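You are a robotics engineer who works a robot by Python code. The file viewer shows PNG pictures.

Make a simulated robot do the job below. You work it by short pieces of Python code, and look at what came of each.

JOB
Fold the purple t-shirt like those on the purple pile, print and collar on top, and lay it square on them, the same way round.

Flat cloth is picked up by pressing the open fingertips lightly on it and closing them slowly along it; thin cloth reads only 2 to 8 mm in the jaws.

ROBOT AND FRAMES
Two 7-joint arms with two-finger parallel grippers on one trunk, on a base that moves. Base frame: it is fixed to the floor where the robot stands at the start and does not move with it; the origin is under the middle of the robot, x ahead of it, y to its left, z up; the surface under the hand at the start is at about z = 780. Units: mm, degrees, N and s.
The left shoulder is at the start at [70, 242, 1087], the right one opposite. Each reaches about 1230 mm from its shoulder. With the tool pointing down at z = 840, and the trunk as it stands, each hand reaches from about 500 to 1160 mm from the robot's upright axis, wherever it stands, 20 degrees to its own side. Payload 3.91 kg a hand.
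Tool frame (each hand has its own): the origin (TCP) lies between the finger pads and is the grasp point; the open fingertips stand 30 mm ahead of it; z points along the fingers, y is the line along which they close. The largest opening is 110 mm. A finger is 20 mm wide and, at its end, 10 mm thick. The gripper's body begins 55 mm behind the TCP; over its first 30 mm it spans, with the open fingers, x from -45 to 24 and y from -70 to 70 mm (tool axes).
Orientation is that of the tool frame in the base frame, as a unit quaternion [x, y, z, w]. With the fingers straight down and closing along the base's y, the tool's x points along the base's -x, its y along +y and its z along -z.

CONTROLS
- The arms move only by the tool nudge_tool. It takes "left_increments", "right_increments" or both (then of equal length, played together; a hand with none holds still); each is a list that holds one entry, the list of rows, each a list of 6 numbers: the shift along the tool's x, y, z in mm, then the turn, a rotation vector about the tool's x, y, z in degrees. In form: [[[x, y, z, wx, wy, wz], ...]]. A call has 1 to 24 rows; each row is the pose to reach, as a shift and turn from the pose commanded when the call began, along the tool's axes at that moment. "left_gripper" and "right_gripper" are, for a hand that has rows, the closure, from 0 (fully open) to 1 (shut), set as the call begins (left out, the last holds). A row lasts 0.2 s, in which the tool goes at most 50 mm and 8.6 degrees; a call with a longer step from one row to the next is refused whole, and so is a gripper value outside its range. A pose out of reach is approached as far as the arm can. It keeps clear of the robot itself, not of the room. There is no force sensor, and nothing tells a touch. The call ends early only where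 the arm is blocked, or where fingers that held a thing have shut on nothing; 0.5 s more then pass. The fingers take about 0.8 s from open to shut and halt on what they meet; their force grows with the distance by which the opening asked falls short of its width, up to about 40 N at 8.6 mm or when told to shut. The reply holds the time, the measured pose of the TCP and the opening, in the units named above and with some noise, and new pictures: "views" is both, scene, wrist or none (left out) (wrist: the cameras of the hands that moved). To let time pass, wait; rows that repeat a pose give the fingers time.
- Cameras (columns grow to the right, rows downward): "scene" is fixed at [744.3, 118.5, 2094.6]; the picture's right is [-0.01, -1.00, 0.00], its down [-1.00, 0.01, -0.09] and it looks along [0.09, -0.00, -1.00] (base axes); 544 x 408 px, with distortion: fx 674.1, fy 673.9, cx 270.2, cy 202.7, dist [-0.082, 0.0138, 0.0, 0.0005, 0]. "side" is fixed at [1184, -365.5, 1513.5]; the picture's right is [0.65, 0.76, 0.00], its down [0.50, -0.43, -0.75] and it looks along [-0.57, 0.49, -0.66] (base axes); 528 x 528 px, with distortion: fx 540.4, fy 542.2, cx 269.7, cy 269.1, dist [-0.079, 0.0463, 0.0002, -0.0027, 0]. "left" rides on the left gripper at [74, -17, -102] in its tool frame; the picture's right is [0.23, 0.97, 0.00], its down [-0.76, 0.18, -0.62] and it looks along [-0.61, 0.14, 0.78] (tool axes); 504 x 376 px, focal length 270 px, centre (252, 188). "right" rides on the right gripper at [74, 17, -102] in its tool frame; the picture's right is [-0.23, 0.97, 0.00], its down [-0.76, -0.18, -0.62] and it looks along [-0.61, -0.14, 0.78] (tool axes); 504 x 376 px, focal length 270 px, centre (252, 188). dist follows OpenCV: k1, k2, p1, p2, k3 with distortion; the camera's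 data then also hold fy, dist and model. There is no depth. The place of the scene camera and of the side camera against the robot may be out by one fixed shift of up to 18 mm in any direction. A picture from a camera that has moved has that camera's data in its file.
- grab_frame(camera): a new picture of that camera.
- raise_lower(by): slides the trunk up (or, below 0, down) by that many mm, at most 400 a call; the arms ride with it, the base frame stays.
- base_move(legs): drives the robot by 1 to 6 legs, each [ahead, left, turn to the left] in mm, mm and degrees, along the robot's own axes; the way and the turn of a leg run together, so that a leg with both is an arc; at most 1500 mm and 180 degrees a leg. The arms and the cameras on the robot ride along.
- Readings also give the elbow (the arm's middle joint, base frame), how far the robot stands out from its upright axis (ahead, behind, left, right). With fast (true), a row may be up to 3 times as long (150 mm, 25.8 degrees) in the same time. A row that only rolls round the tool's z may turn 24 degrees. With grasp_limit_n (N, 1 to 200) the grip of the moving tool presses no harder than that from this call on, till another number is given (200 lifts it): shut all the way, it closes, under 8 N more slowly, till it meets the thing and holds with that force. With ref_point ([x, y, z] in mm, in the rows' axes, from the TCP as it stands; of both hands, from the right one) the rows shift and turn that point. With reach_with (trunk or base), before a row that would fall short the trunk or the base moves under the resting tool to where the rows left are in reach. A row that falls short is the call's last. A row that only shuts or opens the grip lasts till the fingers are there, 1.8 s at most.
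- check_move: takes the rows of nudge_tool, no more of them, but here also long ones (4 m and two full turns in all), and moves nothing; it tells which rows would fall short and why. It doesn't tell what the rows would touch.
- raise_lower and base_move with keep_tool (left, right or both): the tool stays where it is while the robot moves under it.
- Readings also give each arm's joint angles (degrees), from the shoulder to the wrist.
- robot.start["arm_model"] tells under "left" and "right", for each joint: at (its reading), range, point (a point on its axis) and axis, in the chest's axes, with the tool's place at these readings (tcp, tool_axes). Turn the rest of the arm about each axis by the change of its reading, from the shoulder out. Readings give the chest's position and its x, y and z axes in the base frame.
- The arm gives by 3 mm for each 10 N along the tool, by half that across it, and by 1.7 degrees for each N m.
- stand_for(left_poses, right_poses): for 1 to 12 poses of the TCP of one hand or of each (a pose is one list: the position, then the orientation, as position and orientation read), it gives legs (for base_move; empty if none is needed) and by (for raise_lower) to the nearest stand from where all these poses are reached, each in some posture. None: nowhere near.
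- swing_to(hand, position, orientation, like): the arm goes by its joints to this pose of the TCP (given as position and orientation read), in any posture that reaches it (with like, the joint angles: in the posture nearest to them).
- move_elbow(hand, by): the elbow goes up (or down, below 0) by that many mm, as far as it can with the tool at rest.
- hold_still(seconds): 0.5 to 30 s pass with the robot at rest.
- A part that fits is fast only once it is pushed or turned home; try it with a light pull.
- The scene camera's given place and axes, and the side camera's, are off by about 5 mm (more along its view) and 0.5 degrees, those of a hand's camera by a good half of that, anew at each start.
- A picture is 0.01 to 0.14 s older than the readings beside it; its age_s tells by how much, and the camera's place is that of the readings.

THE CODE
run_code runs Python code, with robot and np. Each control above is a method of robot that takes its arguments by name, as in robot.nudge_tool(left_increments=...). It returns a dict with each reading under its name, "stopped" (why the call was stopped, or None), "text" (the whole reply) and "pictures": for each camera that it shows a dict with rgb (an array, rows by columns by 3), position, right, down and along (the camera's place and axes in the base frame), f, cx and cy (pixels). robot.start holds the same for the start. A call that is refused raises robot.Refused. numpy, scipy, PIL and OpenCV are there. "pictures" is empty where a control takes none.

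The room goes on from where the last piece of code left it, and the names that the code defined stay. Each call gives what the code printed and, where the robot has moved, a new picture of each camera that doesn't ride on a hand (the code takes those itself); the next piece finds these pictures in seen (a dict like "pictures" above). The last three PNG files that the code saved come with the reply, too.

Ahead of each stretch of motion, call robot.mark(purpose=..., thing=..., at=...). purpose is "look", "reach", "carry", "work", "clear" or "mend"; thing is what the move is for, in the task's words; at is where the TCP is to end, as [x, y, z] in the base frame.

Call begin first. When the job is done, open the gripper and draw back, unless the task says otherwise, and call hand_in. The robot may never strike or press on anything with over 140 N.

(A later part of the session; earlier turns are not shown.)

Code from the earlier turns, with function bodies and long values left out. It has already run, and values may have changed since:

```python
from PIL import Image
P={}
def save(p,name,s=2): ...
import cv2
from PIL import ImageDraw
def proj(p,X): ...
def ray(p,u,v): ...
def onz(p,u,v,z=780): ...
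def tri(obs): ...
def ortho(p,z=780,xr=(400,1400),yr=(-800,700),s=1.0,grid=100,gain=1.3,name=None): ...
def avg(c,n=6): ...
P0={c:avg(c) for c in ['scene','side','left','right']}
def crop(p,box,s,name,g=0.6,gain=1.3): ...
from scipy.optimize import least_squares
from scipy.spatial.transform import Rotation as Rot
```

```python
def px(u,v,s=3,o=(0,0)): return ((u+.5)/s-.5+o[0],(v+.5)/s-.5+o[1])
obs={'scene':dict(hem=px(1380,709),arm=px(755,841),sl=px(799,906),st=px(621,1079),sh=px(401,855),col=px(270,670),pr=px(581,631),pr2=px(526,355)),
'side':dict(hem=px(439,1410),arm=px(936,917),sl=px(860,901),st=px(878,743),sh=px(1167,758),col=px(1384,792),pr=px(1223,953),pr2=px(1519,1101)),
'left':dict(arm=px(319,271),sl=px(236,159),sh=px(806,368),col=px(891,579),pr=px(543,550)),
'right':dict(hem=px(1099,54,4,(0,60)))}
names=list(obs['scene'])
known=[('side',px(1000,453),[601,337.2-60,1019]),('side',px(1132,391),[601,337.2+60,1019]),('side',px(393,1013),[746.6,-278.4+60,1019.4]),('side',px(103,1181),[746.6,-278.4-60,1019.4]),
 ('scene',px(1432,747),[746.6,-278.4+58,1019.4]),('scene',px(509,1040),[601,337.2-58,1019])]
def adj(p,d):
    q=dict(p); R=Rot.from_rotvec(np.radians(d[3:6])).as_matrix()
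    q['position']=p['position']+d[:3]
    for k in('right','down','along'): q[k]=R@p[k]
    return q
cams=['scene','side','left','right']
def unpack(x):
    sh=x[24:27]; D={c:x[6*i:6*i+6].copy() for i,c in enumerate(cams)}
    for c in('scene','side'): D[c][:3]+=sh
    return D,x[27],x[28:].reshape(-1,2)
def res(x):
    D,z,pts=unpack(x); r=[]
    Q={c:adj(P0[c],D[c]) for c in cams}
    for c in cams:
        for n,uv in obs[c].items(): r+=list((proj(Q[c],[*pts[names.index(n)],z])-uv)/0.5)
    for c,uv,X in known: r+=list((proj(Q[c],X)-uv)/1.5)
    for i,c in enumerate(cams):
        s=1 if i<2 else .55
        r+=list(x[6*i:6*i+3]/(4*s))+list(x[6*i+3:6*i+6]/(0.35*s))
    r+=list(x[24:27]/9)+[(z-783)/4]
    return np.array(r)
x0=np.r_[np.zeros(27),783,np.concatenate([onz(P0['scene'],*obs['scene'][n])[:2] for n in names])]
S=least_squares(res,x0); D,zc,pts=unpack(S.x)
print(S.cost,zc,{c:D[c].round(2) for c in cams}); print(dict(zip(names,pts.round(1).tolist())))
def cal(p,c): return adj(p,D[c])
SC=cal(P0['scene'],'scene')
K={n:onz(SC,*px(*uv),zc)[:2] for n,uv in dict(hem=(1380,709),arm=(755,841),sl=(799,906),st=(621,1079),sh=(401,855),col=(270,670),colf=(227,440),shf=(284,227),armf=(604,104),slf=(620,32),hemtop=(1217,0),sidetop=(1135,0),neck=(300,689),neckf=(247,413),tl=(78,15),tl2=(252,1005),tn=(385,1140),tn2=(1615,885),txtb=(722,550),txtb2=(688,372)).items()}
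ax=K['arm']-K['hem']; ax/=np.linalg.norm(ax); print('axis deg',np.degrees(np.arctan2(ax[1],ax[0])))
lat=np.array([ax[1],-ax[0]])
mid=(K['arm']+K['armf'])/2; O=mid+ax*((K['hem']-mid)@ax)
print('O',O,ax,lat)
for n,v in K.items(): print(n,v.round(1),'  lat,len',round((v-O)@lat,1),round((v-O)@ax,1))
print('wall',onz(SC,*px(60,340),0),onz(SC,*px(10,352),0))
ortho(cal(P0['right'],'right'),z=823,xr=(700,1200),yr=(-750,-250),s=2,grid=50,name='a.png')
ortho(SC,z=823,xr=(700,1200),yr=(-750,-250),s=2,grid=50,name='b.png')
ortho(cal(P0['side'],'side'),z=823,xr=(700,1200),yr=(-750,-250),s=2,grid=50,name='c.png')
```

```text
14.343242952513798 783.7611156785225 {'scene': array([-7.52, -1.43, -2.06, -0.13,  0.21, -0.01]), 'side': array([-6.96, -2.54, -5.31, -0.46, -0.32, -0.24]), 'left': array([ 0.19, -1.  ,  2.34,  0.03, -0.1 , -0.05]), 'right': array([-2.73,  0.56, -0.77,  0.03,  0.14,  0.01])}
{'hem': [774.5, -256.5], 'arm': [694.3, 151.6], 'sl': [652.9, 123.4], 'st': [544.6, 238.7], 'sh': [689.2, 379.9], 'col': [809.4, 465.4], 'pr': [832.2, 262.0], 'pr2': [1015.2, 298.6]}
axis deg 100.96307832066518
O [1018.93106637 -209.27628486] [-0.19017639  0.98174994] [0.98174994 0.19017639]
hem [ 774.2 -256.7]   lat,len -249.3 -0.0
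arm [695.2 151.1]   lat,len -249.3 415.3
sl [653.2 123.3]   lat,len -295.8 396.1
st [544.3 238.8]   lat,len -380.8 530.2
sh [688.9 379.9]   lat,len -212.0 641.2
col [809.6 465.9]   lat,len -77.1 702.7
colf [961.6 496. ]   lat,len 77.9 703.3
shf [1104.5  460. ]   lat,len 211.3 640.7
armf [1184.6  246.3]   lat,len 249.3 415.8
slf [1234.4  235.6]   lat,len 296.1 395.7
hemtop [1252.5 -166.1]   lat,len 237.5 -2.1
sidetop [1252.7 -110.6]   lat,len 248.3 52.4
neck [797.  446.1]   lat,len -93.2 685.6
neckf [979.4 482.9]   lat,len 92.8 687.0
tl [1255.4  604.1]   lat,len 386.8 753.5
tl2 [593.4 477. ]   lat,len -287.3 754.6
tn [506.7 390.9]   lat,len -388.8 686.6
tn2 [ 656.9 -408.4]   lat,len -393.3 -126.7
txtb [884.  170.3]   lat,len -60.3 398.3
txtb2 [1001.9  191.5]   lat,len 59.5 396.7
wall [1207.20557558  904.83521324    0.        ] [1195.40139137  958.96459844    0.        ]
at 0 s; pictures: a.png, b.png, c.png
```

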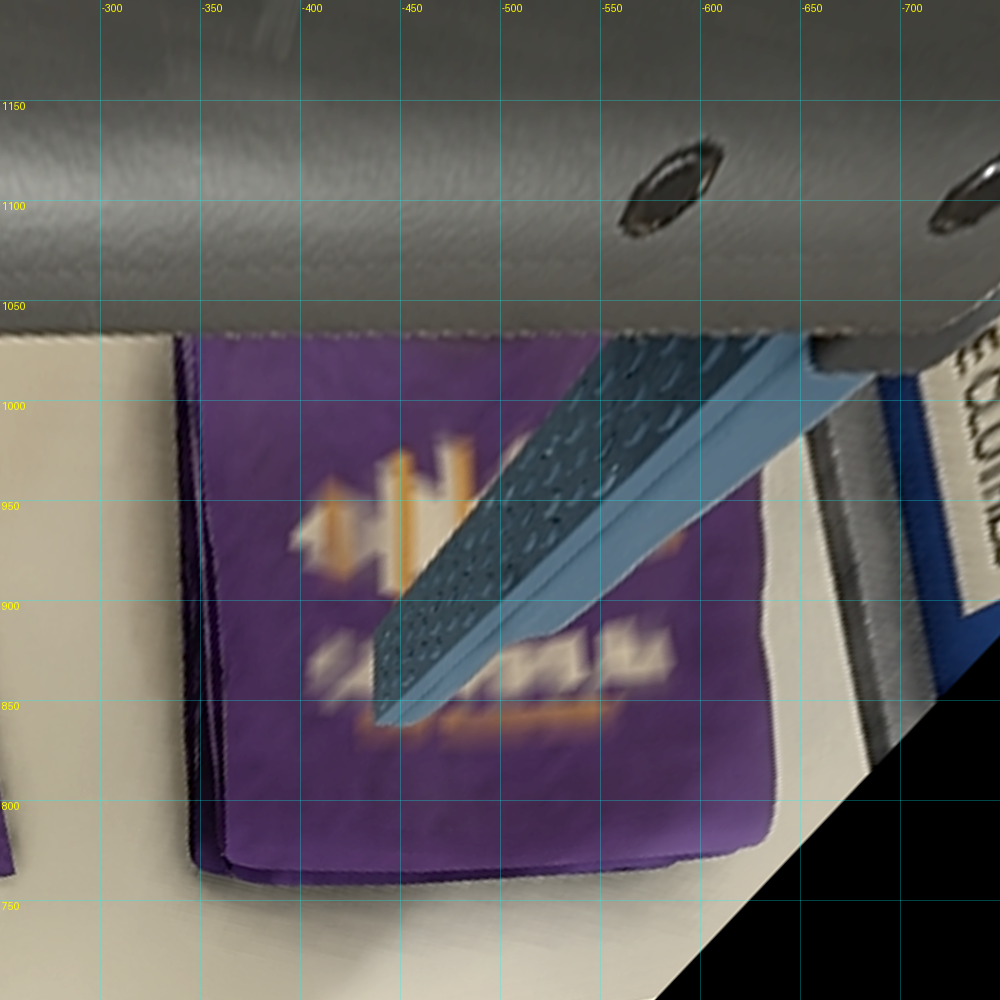

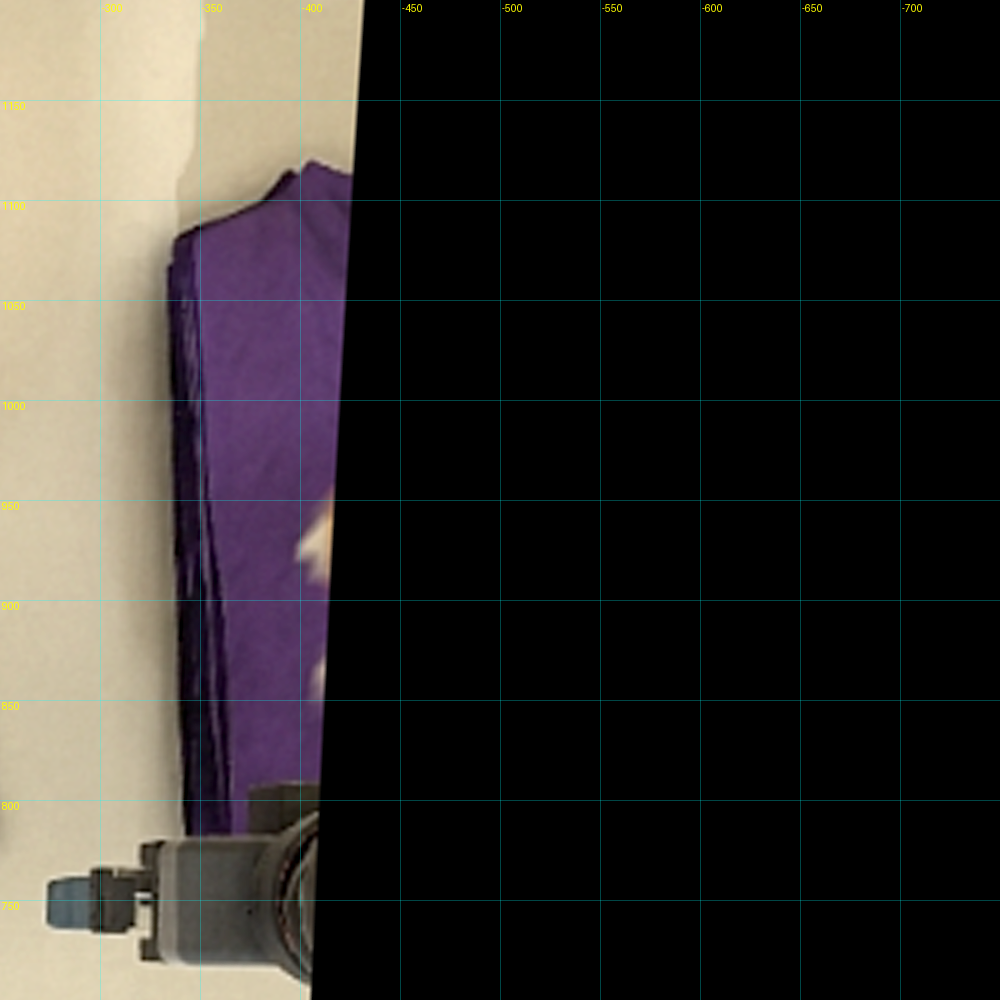

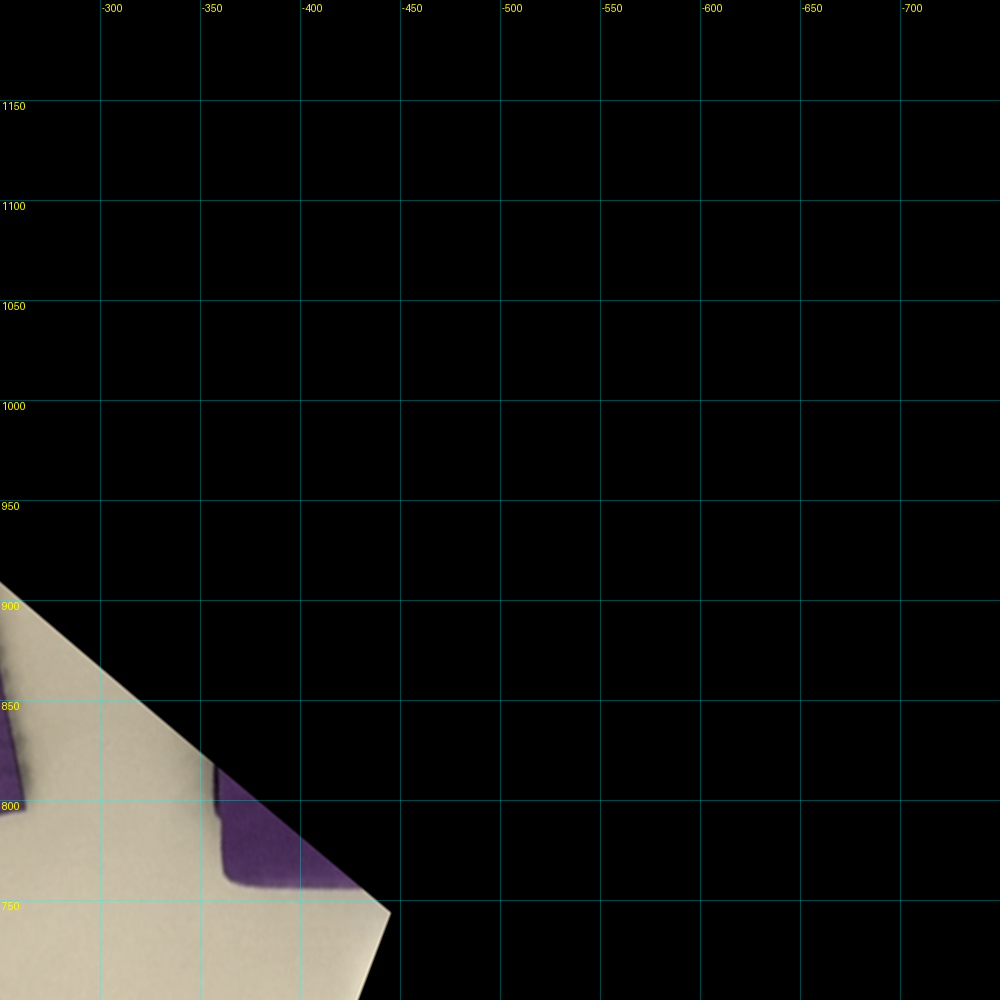

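```python
from scipy.spatial.transform import Slerp
from scipy.interpolate import CubicSpline, PchipInterpolator
LAT=np.r_[lat,0];LEN=np.r_[ax,0];UP=np.array([0,0,1.]);O3=np.r_[O,0]
ZT=780.
def W(la,le,h=0): return O3+la*LAT+le*LEN+UP*(ZT+h)
def T(X): X=np.asarray(X,float)-O3; return np.array([X@LAT,X@LEN,X[2]-ZT])
def Rside(tilt=0):  # jaws close across the shirt; tilt>0: fingers point to +lat
    R=Rot.from_matrix(np.stack([LEN,LAT,-UP],1)); return Rot.from_rotvec(-np.radians(tilt)*LEN)*R if False else Rot.from_rotvec(np.radians(tilt)*np.cross(-UP,LAT))*R
def tip(X,R): return (np.asarray(X,float)-30*R.apply([0,0,1]),R)
CMD={h:(np.array(robot.start[h+'_position'],float),Rot.from_quat(robot.start[h+'_orientation'])) for h in('left','right')}
def rows(h,poses,frm=None):
    p0,R0=frm or CMD[h]
    return [[*R0.inv().apply(p-p0).tolist(),*np.degrees((R0.inv()*R).as_rotvec()).tolist()] for p,R in poses]
LAST=None
def go(L=None,R=None,gl=None,gr=None,views=None,quiet=False,**kw):
    global LAST
    a=dict(kw)
    if L: a['left_increments']=[rows('left',L)]
    if R: a['right_increments']=[rows('right',R)]
    if gl is not None: a['left_gripper']=gl
    if gr is not None: a['right_gripper']=gr
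    if views: a['views']=views
    r=robot.nudge_tool(**a); LAST=r
    if L: CMD['left']=L[-1]
    if R: CMD['right']=R[-1]
    if r['stopped']: print('STOPPED',r['stopped'],r['text'])
    if not quiet: rep(r)
    return r
def rep(r):
    for h in('left','right'):
        p=np.array(r[h+'_position']);R=Rot.from_quat(r[h+'_orientation'])
        print(h,'tip(lat,len,h)',T(p+30*R.apply([0,0,1])).round(1),'err',(p-CMD[h][0]).round(1),'deg',round(np.degrees((R*CMD[h][1].inv()).magnitude()),1),'w',r[h+'_width'],'t',r['clock'])
def path(keys,n,ease=1.0,wr=3.0):
    # keys: poses (first = start); smooth path with eased speed
    Pk=np.array([k[0] for k in keys]); Rk=Rot.concatenate([k[1] for k in keys])
    d=np.linalg.norm(np.diff(Pk,axis=0),axis=1)+1e-3
    s=np.r_[0,np.cumsum(d)]; s/=s[-1]
    t=np.arange(1,n+1)/n; u=(1-ease)*t+ease*(t*t*(3-2*t))
    f=PchipInterpolator(s,Pk); sl=Slerp(s,Rk)
    return [(f(v),sl(min(v,1))) for v in u]
def steps(h,poses,frm=None):
    q=[frm or CMD[h]]+list(poses)
    return round(max(np.linalg.norm(b[0]-a[0]) for a,b in zip(q,q[1:])),1),round(max(np.degrees((a[1].inv()*b[1]).magnitude()) for a,b in zip(q,q[1:])),1)
print(Rside(35).apply([0,0,1]),LAT)
seq=[(-137,30,0),(-137,1,0),(40,290,0),(-100,130,20),(-260,15,35),(-280,80,20),(14,60,0),(14,1,0),(-250,275,0),(-100,140,-20),(50,15,-35)]
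Ls=[tip(W(a,645,h),Rside(t)) for a,h,t in seq];Rs=[tip(W(a,20,h),Rside(t)) for a,h,t in seq]
c=robot.check_move(left_increments=[rows('left',Ls[:6])],right_increments=[rows('right',Rs[:6])]);print(c['text'])
c=robot.check_move(left_increments=[rows('left',Ls)],right_increments=[rows('right',Rs)]);print(c['text'])
```

```text
[ 0.56310863  0.1090807  -0.81915204] [0.98174994 0.19017639 0.        ]
every row is in reach
right hand would fall short: row 11 (row 11: joint 6 at its end (1 is at the shoulder); short by 81.0 mm and 6.0 degrees; no clear posture reaches the last pose from here; it does with the base 200.0 mm ahead and 0.0 to the left; with reach_with the robot looks for a place from which the rows are in reach)
at 0 s; pictures: scene, side
```

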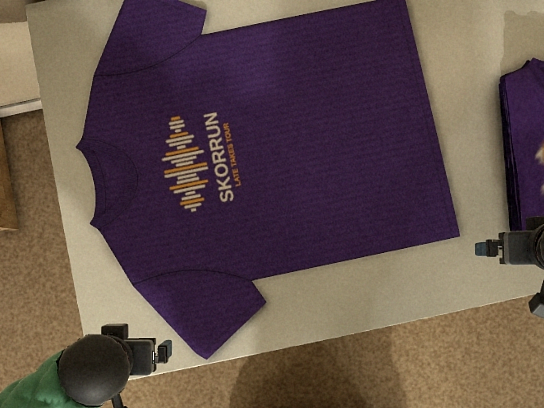

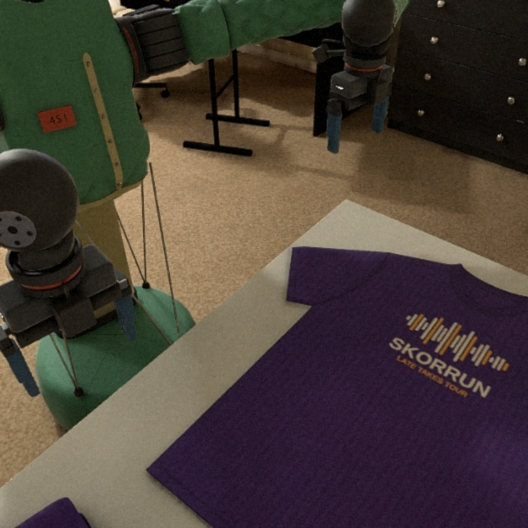

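```python
FL=-139
LS,LH=645,20
gL=tip(W(FL,LS,22),Rside(0));gR=tip(W(FL,LH,22),Rside(0))
def appr(h,g,n=16):
    p0,R0=CMD[h]; mid=p0*0.2+g[0]*0.8; mid[2]=p0[2]*0.45+g[0][2]*0.55
    Rm=Slerp([0,1],Rot.concatenate([R0,g[1]]))(0.66)
    return path([CMD[h],(mid,Rm),g],n)
L=appr('left',gL);R=appr('right',gR);print(steps('left',L),steps('right',R))
robot.mark(purpose='reach',thing='purple t-shirt: near fold line at shoulder and hem',at=tip(W(FL,LS,1),Rside(0))[0].round().tolist())
r=go(L,R,gl=0.53,gr=0.53)
print(r['text'])
P1={c:avg(c,4) for c in('left','right')}
crop(P1['left'],(0,0,504,300),3,'a.png',g=0.7,gain=1.1);crop(P1['right'],(0,0,504,300),3,'b.png',g=0.7,gain=1.1)
```

```text
(np.float64(25.7), np.float64(7.6)) (np.float64(24.3), np.float64(7.8))
left tip(lat,len,h) [-139.6  644.8   24.2] err [-0.6 -0.3  2.2] deg 0.3 w 51.3 t 4.5
right tip(lat,len,h) [-140.6   19.3   23.3] err [-1.4 -0.9  1.3] deg 0.3 w 51.7 t 4.5
clock: 4.5
left_position: [759.2, 397.2, 834.2]
left_orientation: [0.635, 0.773, 0.0, 0.001]
left_width: 51.3
left_joint angles: [93.4, 61.9, -100.0, 104.3, 89.4, -82.3, -36.5]
left_elbow: [357.0, 702.0, 1095.0]
right_position: [877.3, -217.0, 833.3]
right_orientation: [0.635, 0.773, -0.001, 0.0]
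right_width: 51.7
right_joint angles: [91.2, 40.0, -97.4, 88.1, -89.3, 83.1, -53.1]
right_elbow: [508.0, -562.0, 1089.0]
left joints allow a turn about the tool's z of: [130.0, -210.0]
right joints allow a turn about the tool's z of: [220.0, -110.0]
trunk travel left (down, up): [-532.0, 408.0]
robot x, y, heading: [2.8, -0.1, 0.2]
stands out: [940.0, 270.0, 790.0, 650.0]
chest position: [10.8, 1.3, 1084.1]
chest axes: [[1.0, -0.0001, -0.01], [0.0, 1.0, -0.0012], [0.01, 0.0012, 0.9999]]
at 4 s; pictures: scene, side, a.png, b.png
```

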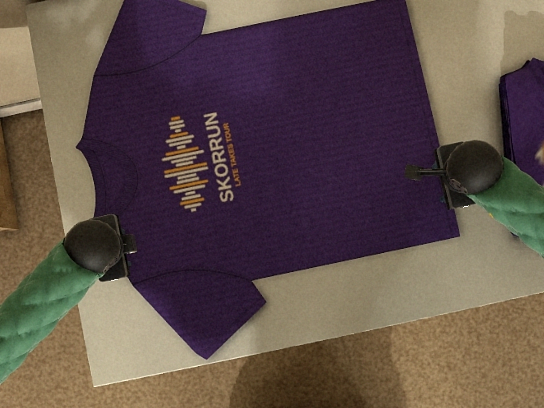

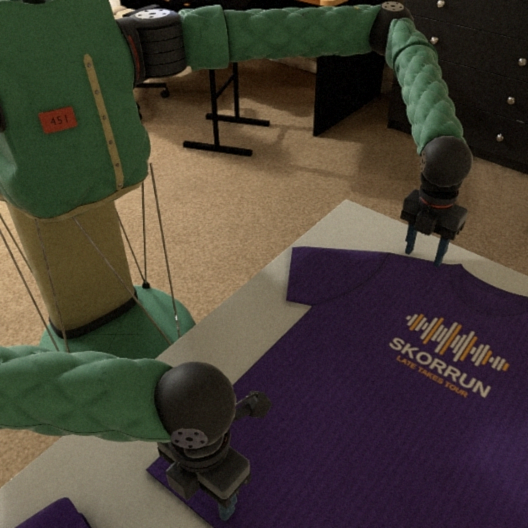

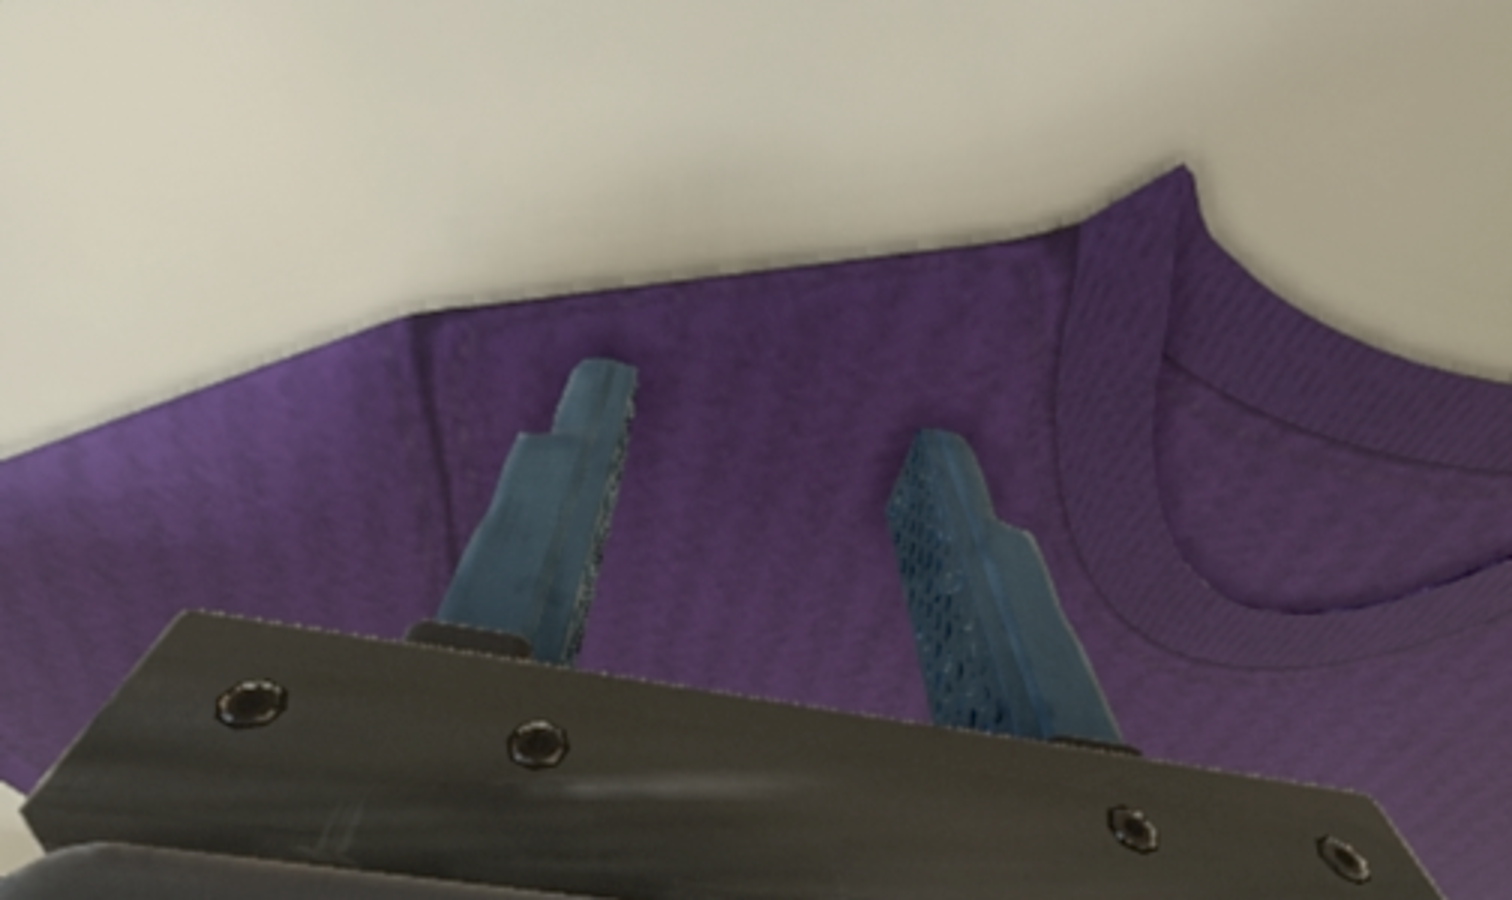

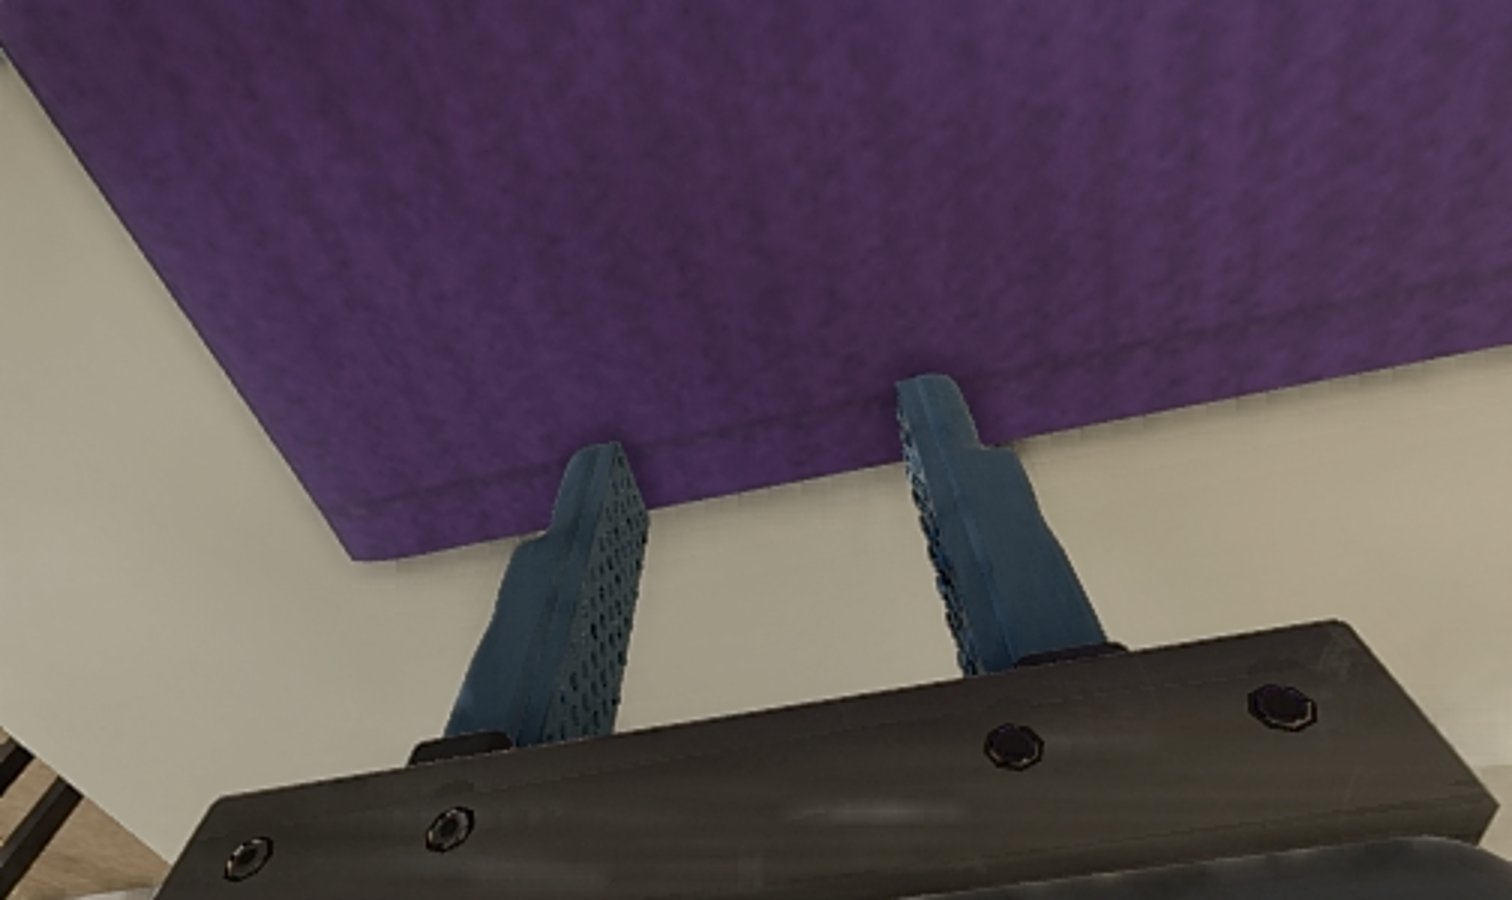

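```python
for a,b in [((P0['left'],*px(806,368)),(P1['left'],*px(413,314))),((P0['left'],*px(891,579)),(P1['left'],*px(1186,163))),((P0['right'],*px(1099,54,4,(0,60))),(P1['right'],*px(353,560)))]:
    X,e=tri([a,b]);print(T(X).round(1),e, T(onz(*b,783)).round(1))
def orthoT(p,h=3,lar=(-420,420),ler=(-150,780),s=1.2,grid=50,gain=1.3,name=None,g=0.7):
    las=np.arange(lar[1],lar[0],-1/s); les=np.arange(ler[1],ler[0],-1/s)
    E,A=np.meshgrid(les,las)
    X=O3+A[...,None]*LAT+E[...,None]*LEN+UP*(ZT+h)
    uv=np.nan_to_num(proj(p,X),nan=-100).astype(np.float32)
    im=cv2.remap(p['rgb'],uv[...,0],uv[...,1],cv2.INTER_CUBIC)
    im=Image.fromarray((255*np.clip(im/255.*gain,0,1)**g).astype(np.uint8))
    if grid:
        d=ImageDraw.Draw(im,'RGBA')
        for x in range(int(np.ceil(lar[0]/grid)*grid),int(lar[1]),grid):
            d.line([(0,(lar[1]-x)*s),(im.width,(lar[1]-x)*s)],fill=(0,255,255,45)); d.text((2,(lar[1]-x)*s),str(x),fill=(255,0,0))
        for y in range(int(np.ceil(ler[0]/grid)*grid),int(ler[1]),grid):
            d.line([((ler[1]-y)*s,0),((ler[1]-y)*s,im.height)],fill=(0,255,255,45)); d.text(((ler[1]-y)*s+2,2),str(y),fill=(255,0,0))
    if name: im.save(name)
    return im
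print(T(onz(P1['right'],*px(900,462),783)),T(onz(P1['right'],*px(1500,346),783)))
```

```text
[-210.8  642.2   -0.7] [array([-0.3,  0.2]), array([-0.5, -0.8])] [-209.3  643.6    3. ]
[-76.4 702.9  -1.5] [array([-0.5,  0.6]), array([-1.2, -2.4])] [-77.4 702.5   3. ]
[-245.    -1.8    4.4] [array([-0.3,  0.3]), array([-0.5, -0.4])] [-245.9   -3.1    3. ]
[-114.51601748   -5.15423391    3.        ] [ 4.72478907 -5.00707765  3.        ]
at 4 s; pictures: none, as the robot has not moved
```

```python
def both(la,h,t=0,ls=None,lh=None,dla=0,dh=0):
    return tip(W(la,LS if ls is None else ls,h),Rside(t)),tip(W(la+dla,LH if lh is None else lh,h+dh),Rside(t))
LS,LH=646,17
seq=[both(FL,h,dla=2) for h in(16,9,4,2)]
r=go([s[0] for s in seq],[s[1] for s in seq])
s=both(FL,-1,dla=2); r=go([s[0]],[s[1]])
```

```text
left tip(lat,len,h) [-139.9  645.6    4.2] err [-0.8 -0.5  2.2] deg 0.3 w 51.3 t 5.6
right tip(lat,len,h) [-138.    16.2    3.7] err [-0.8 -0.9  1.7] deg 0.3 w 51.7 t 5.6
left tip(lat,len,h) [-140.1  645.4    2.4] err [-1.  -0.7  3.4] deg 0.3 w 51.3 t 6.0
right tip(lat,len,h) [-138.    16.3    2.7] err [-0.8 -0.9  3.7] deg 0.3 w 51.7 t 6.0
at 6 s; pictures: scene, side
```

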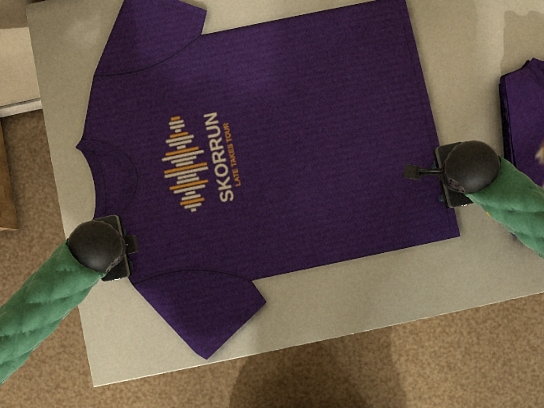

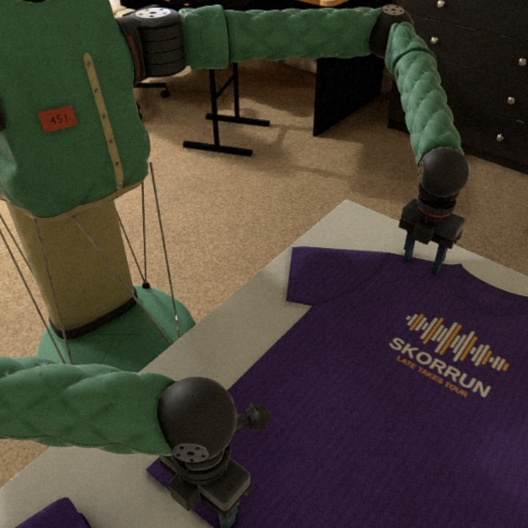

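```python
P2={c:avg(c,4) for c in('left','right')}
for c in P2: print(c,P2[c]['position']-P1[c]['position'])
r=robot.grab_frame(camera='left');print(r.keys(),r['text'])
crop(P2['left'],(0,0,504,300),3,'a.png',g=0.7,gain=1.1);crop(P2['right'],(0,0,504,300),3,'b.png',g=0.7,gain=1.1)
```

```text
left [ -0.8   0.7 -21.9]
right [  2.8  -2.7 -20.6]
dict_keys(['stopped', 'text', 'taken', 'pictures']) taken
at 6 s; pictures: a.png, b.png
```

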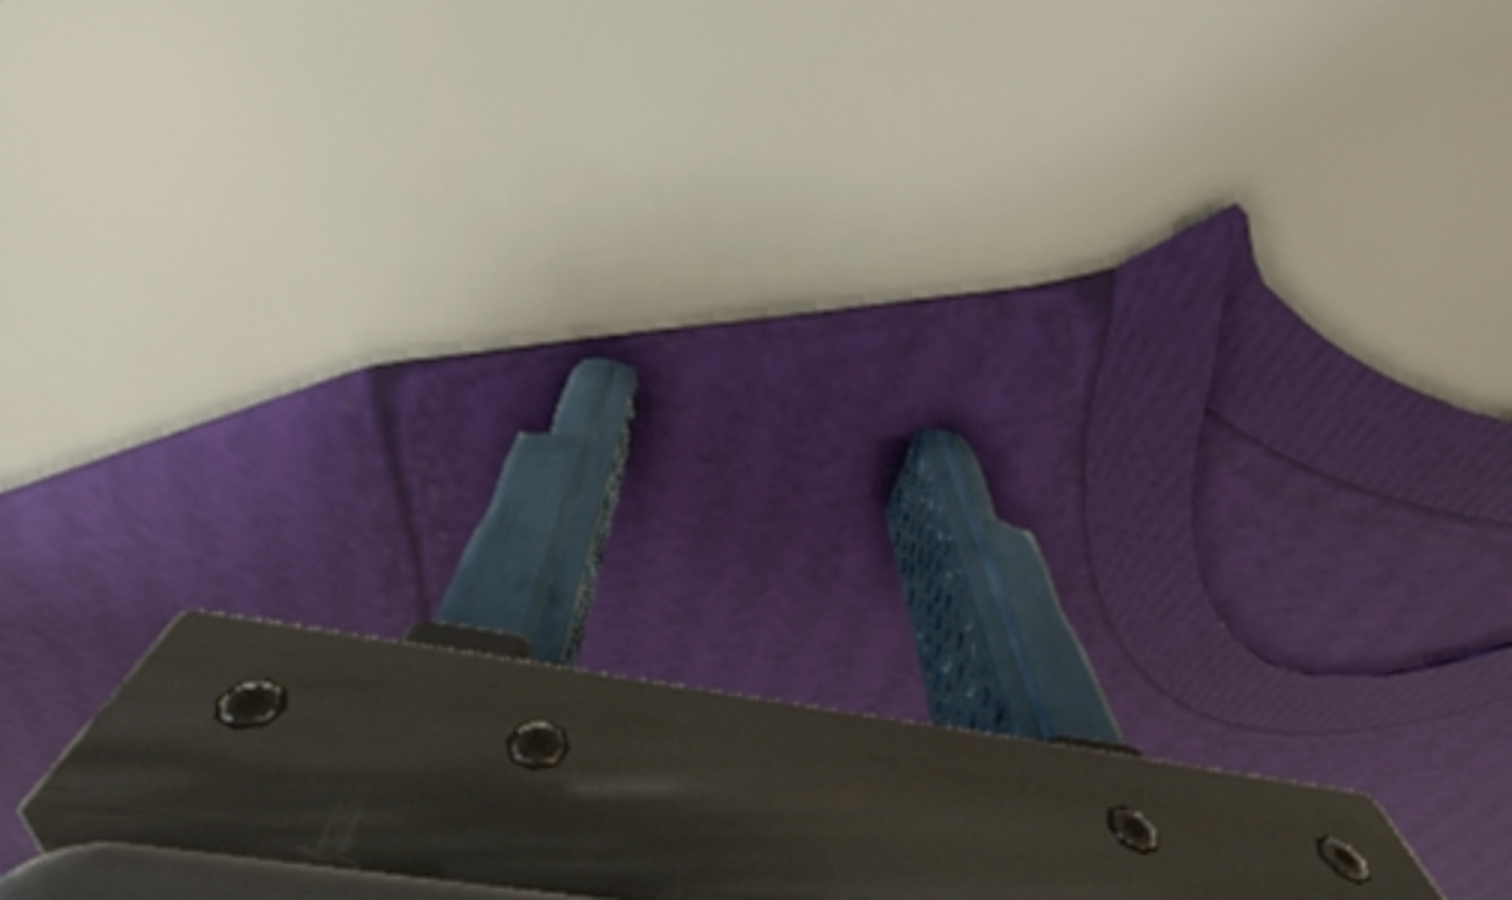

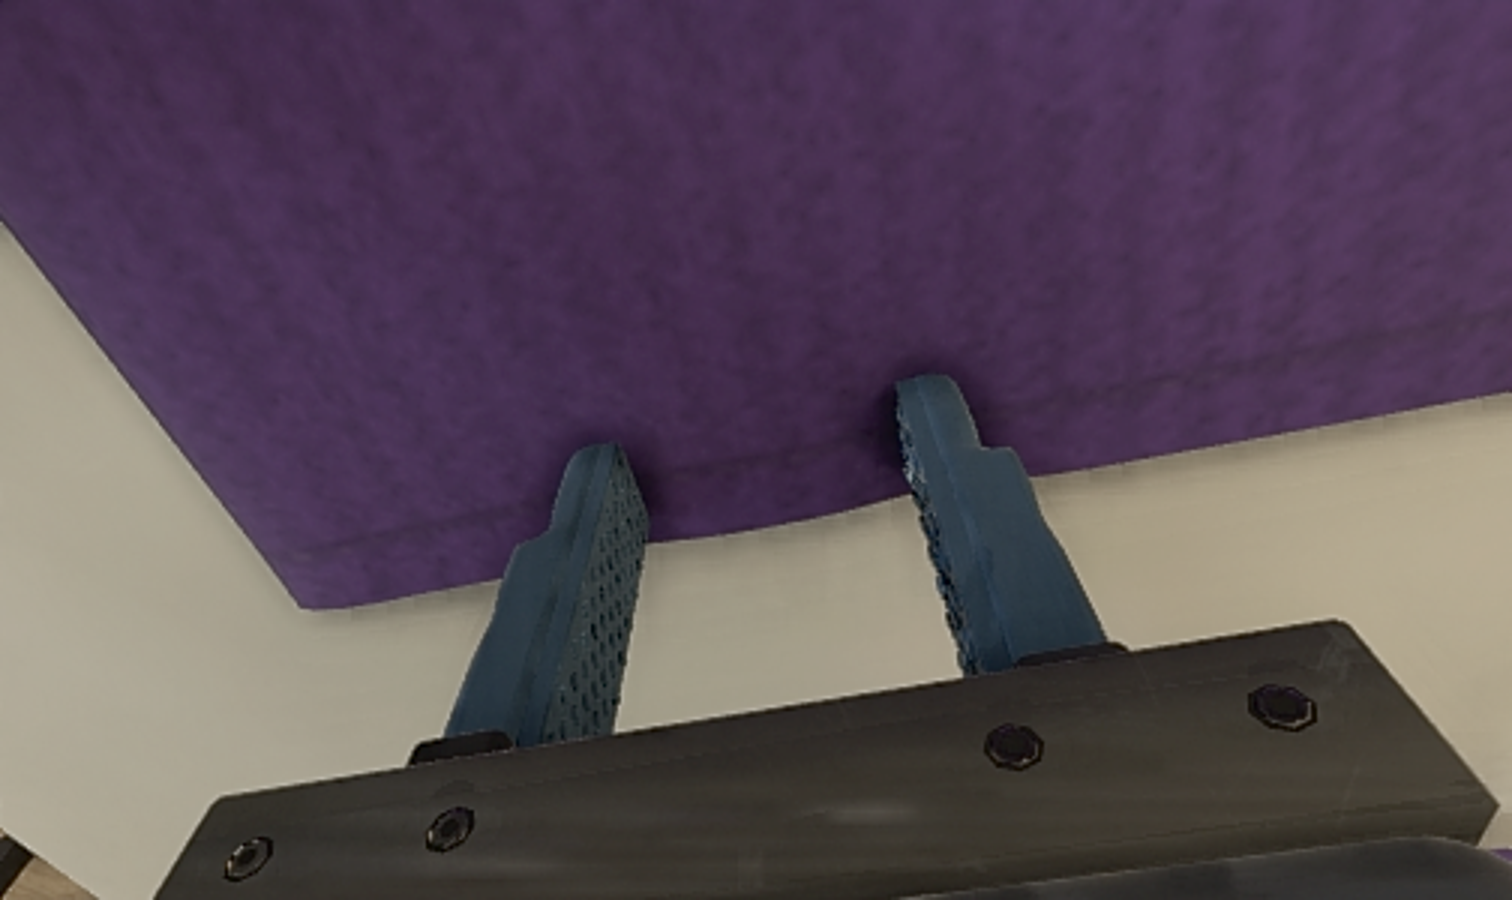

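```python
robot.mark(purpose='work',thing='pinch the purple t-shirt on the near fold line',at=CMD['left'][0].round().tolist())
s=both(FL,-2,dla=2,dh=0.7)
r=go([s[0]],[s[1]],gl=1,gr=1,grasp_limit_n=7)
def hands(n=3):
    Q={c:avg(c,n) for c in('left','right')}
    crop(Q['left'],(0,0,504,300),3,'a.png',g=0.6,gain=1.2);crop(Q['right'],(0,0,504,300),3,'b.png',g=0.6,gain=1.2)
    return Q
Q=hands()
```

```text
left tip(lat,len,h) [-139.8  645.2    2.1] err [-0.8 -0.8  4.1] deg 0.5 w 38.1 t 7.1
right tip(lat,len,h) [-137.7   15.9    2.7] err [-0.5 -1.1  4. ] deg 0.4 w 36.7 t 7.1
at 9 s; pictures: scene, side, a.png, b.png
```

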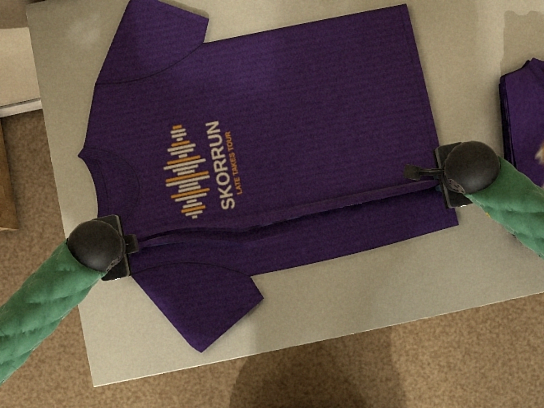

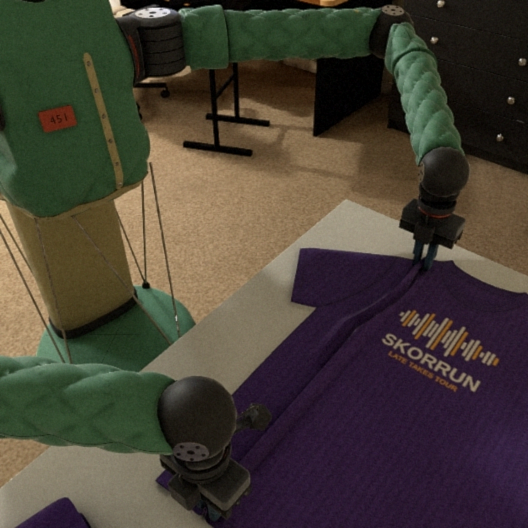

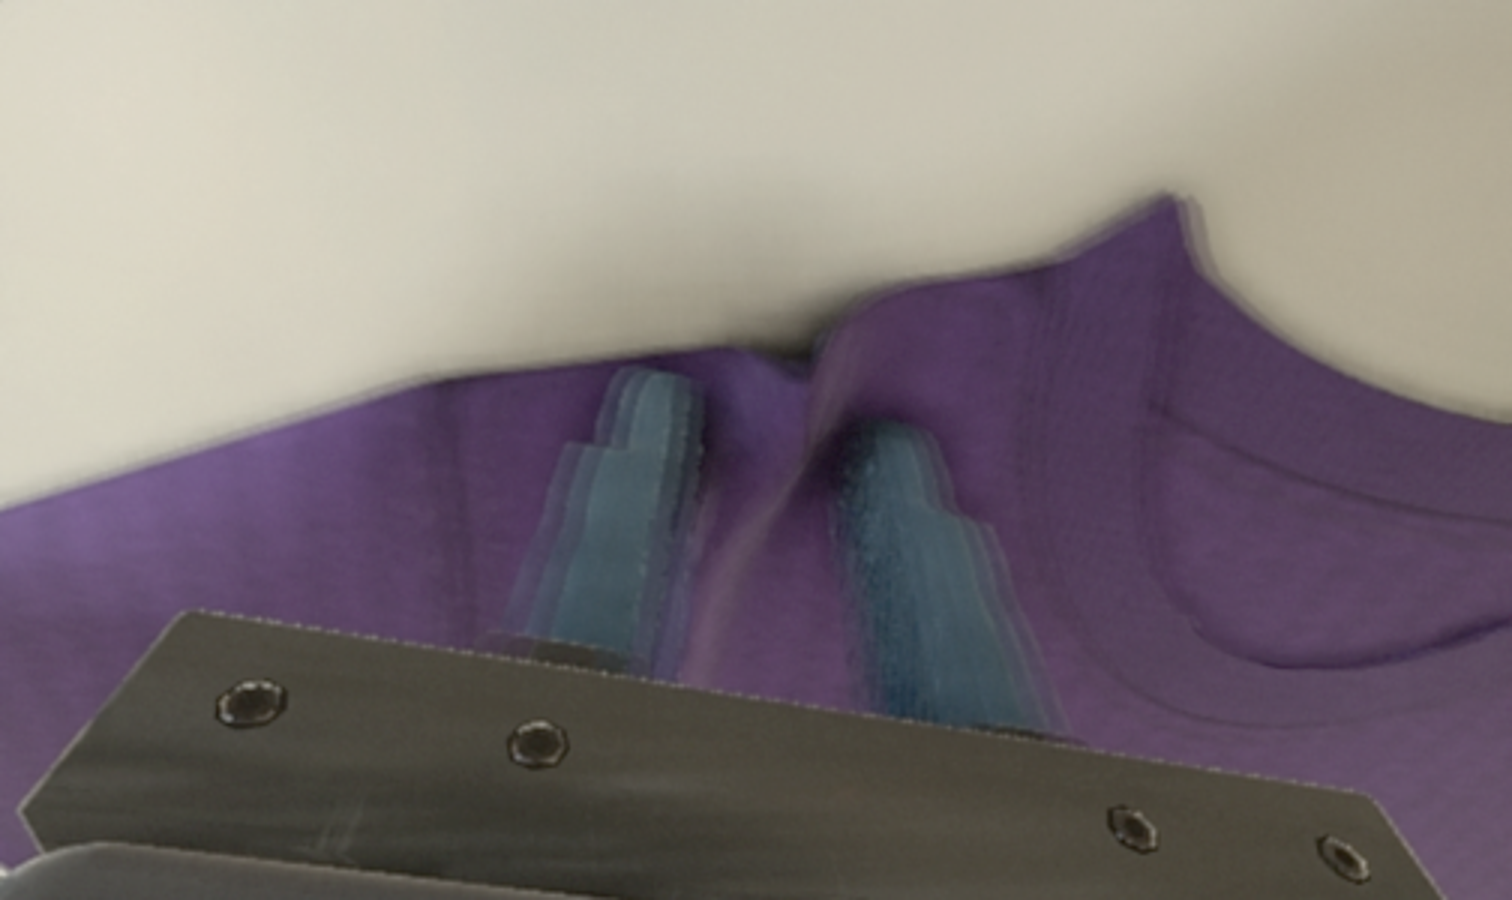

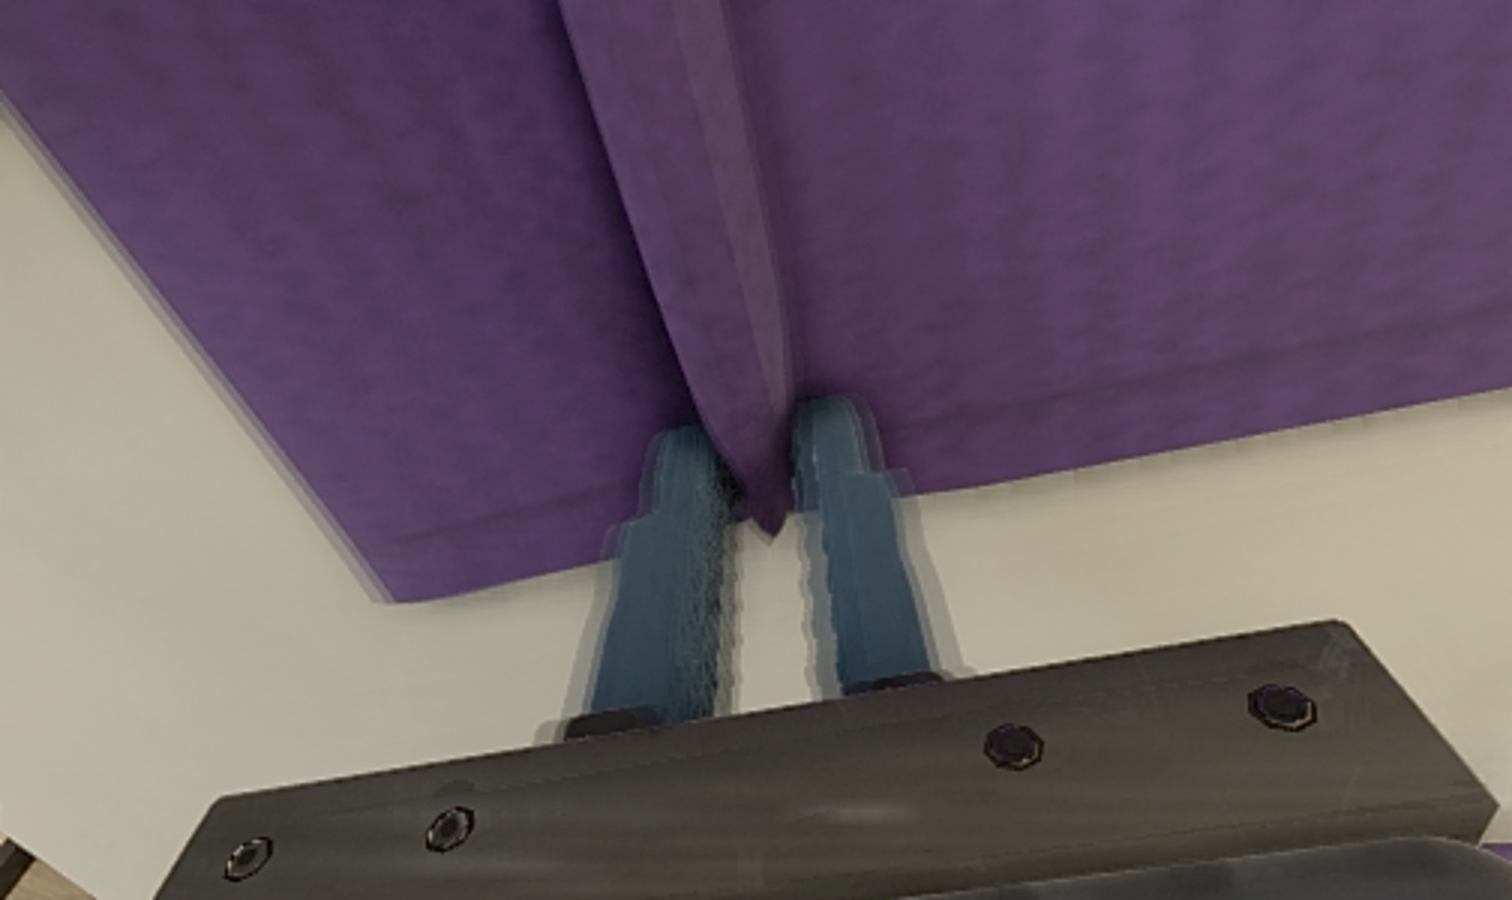

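```python
r=go([CMD['left']],[CMD['right']],gl=1,gr=1,grasp_limit_n=30)
Q=hands()
```

```text
left tip(lat,len,h) [-139.4  645.3    2.2] err [-0.4 -0.7  4.2] deg 0.3 w 3.7 t 9.5
right tip(lat,len,h) [-137.7   16.5    2.8] err [-0.7 -0.6  4.1] deg 0.3 w 3.7 t 9.5
at 10 s; pictures: scene, side, a.png, b.png
```

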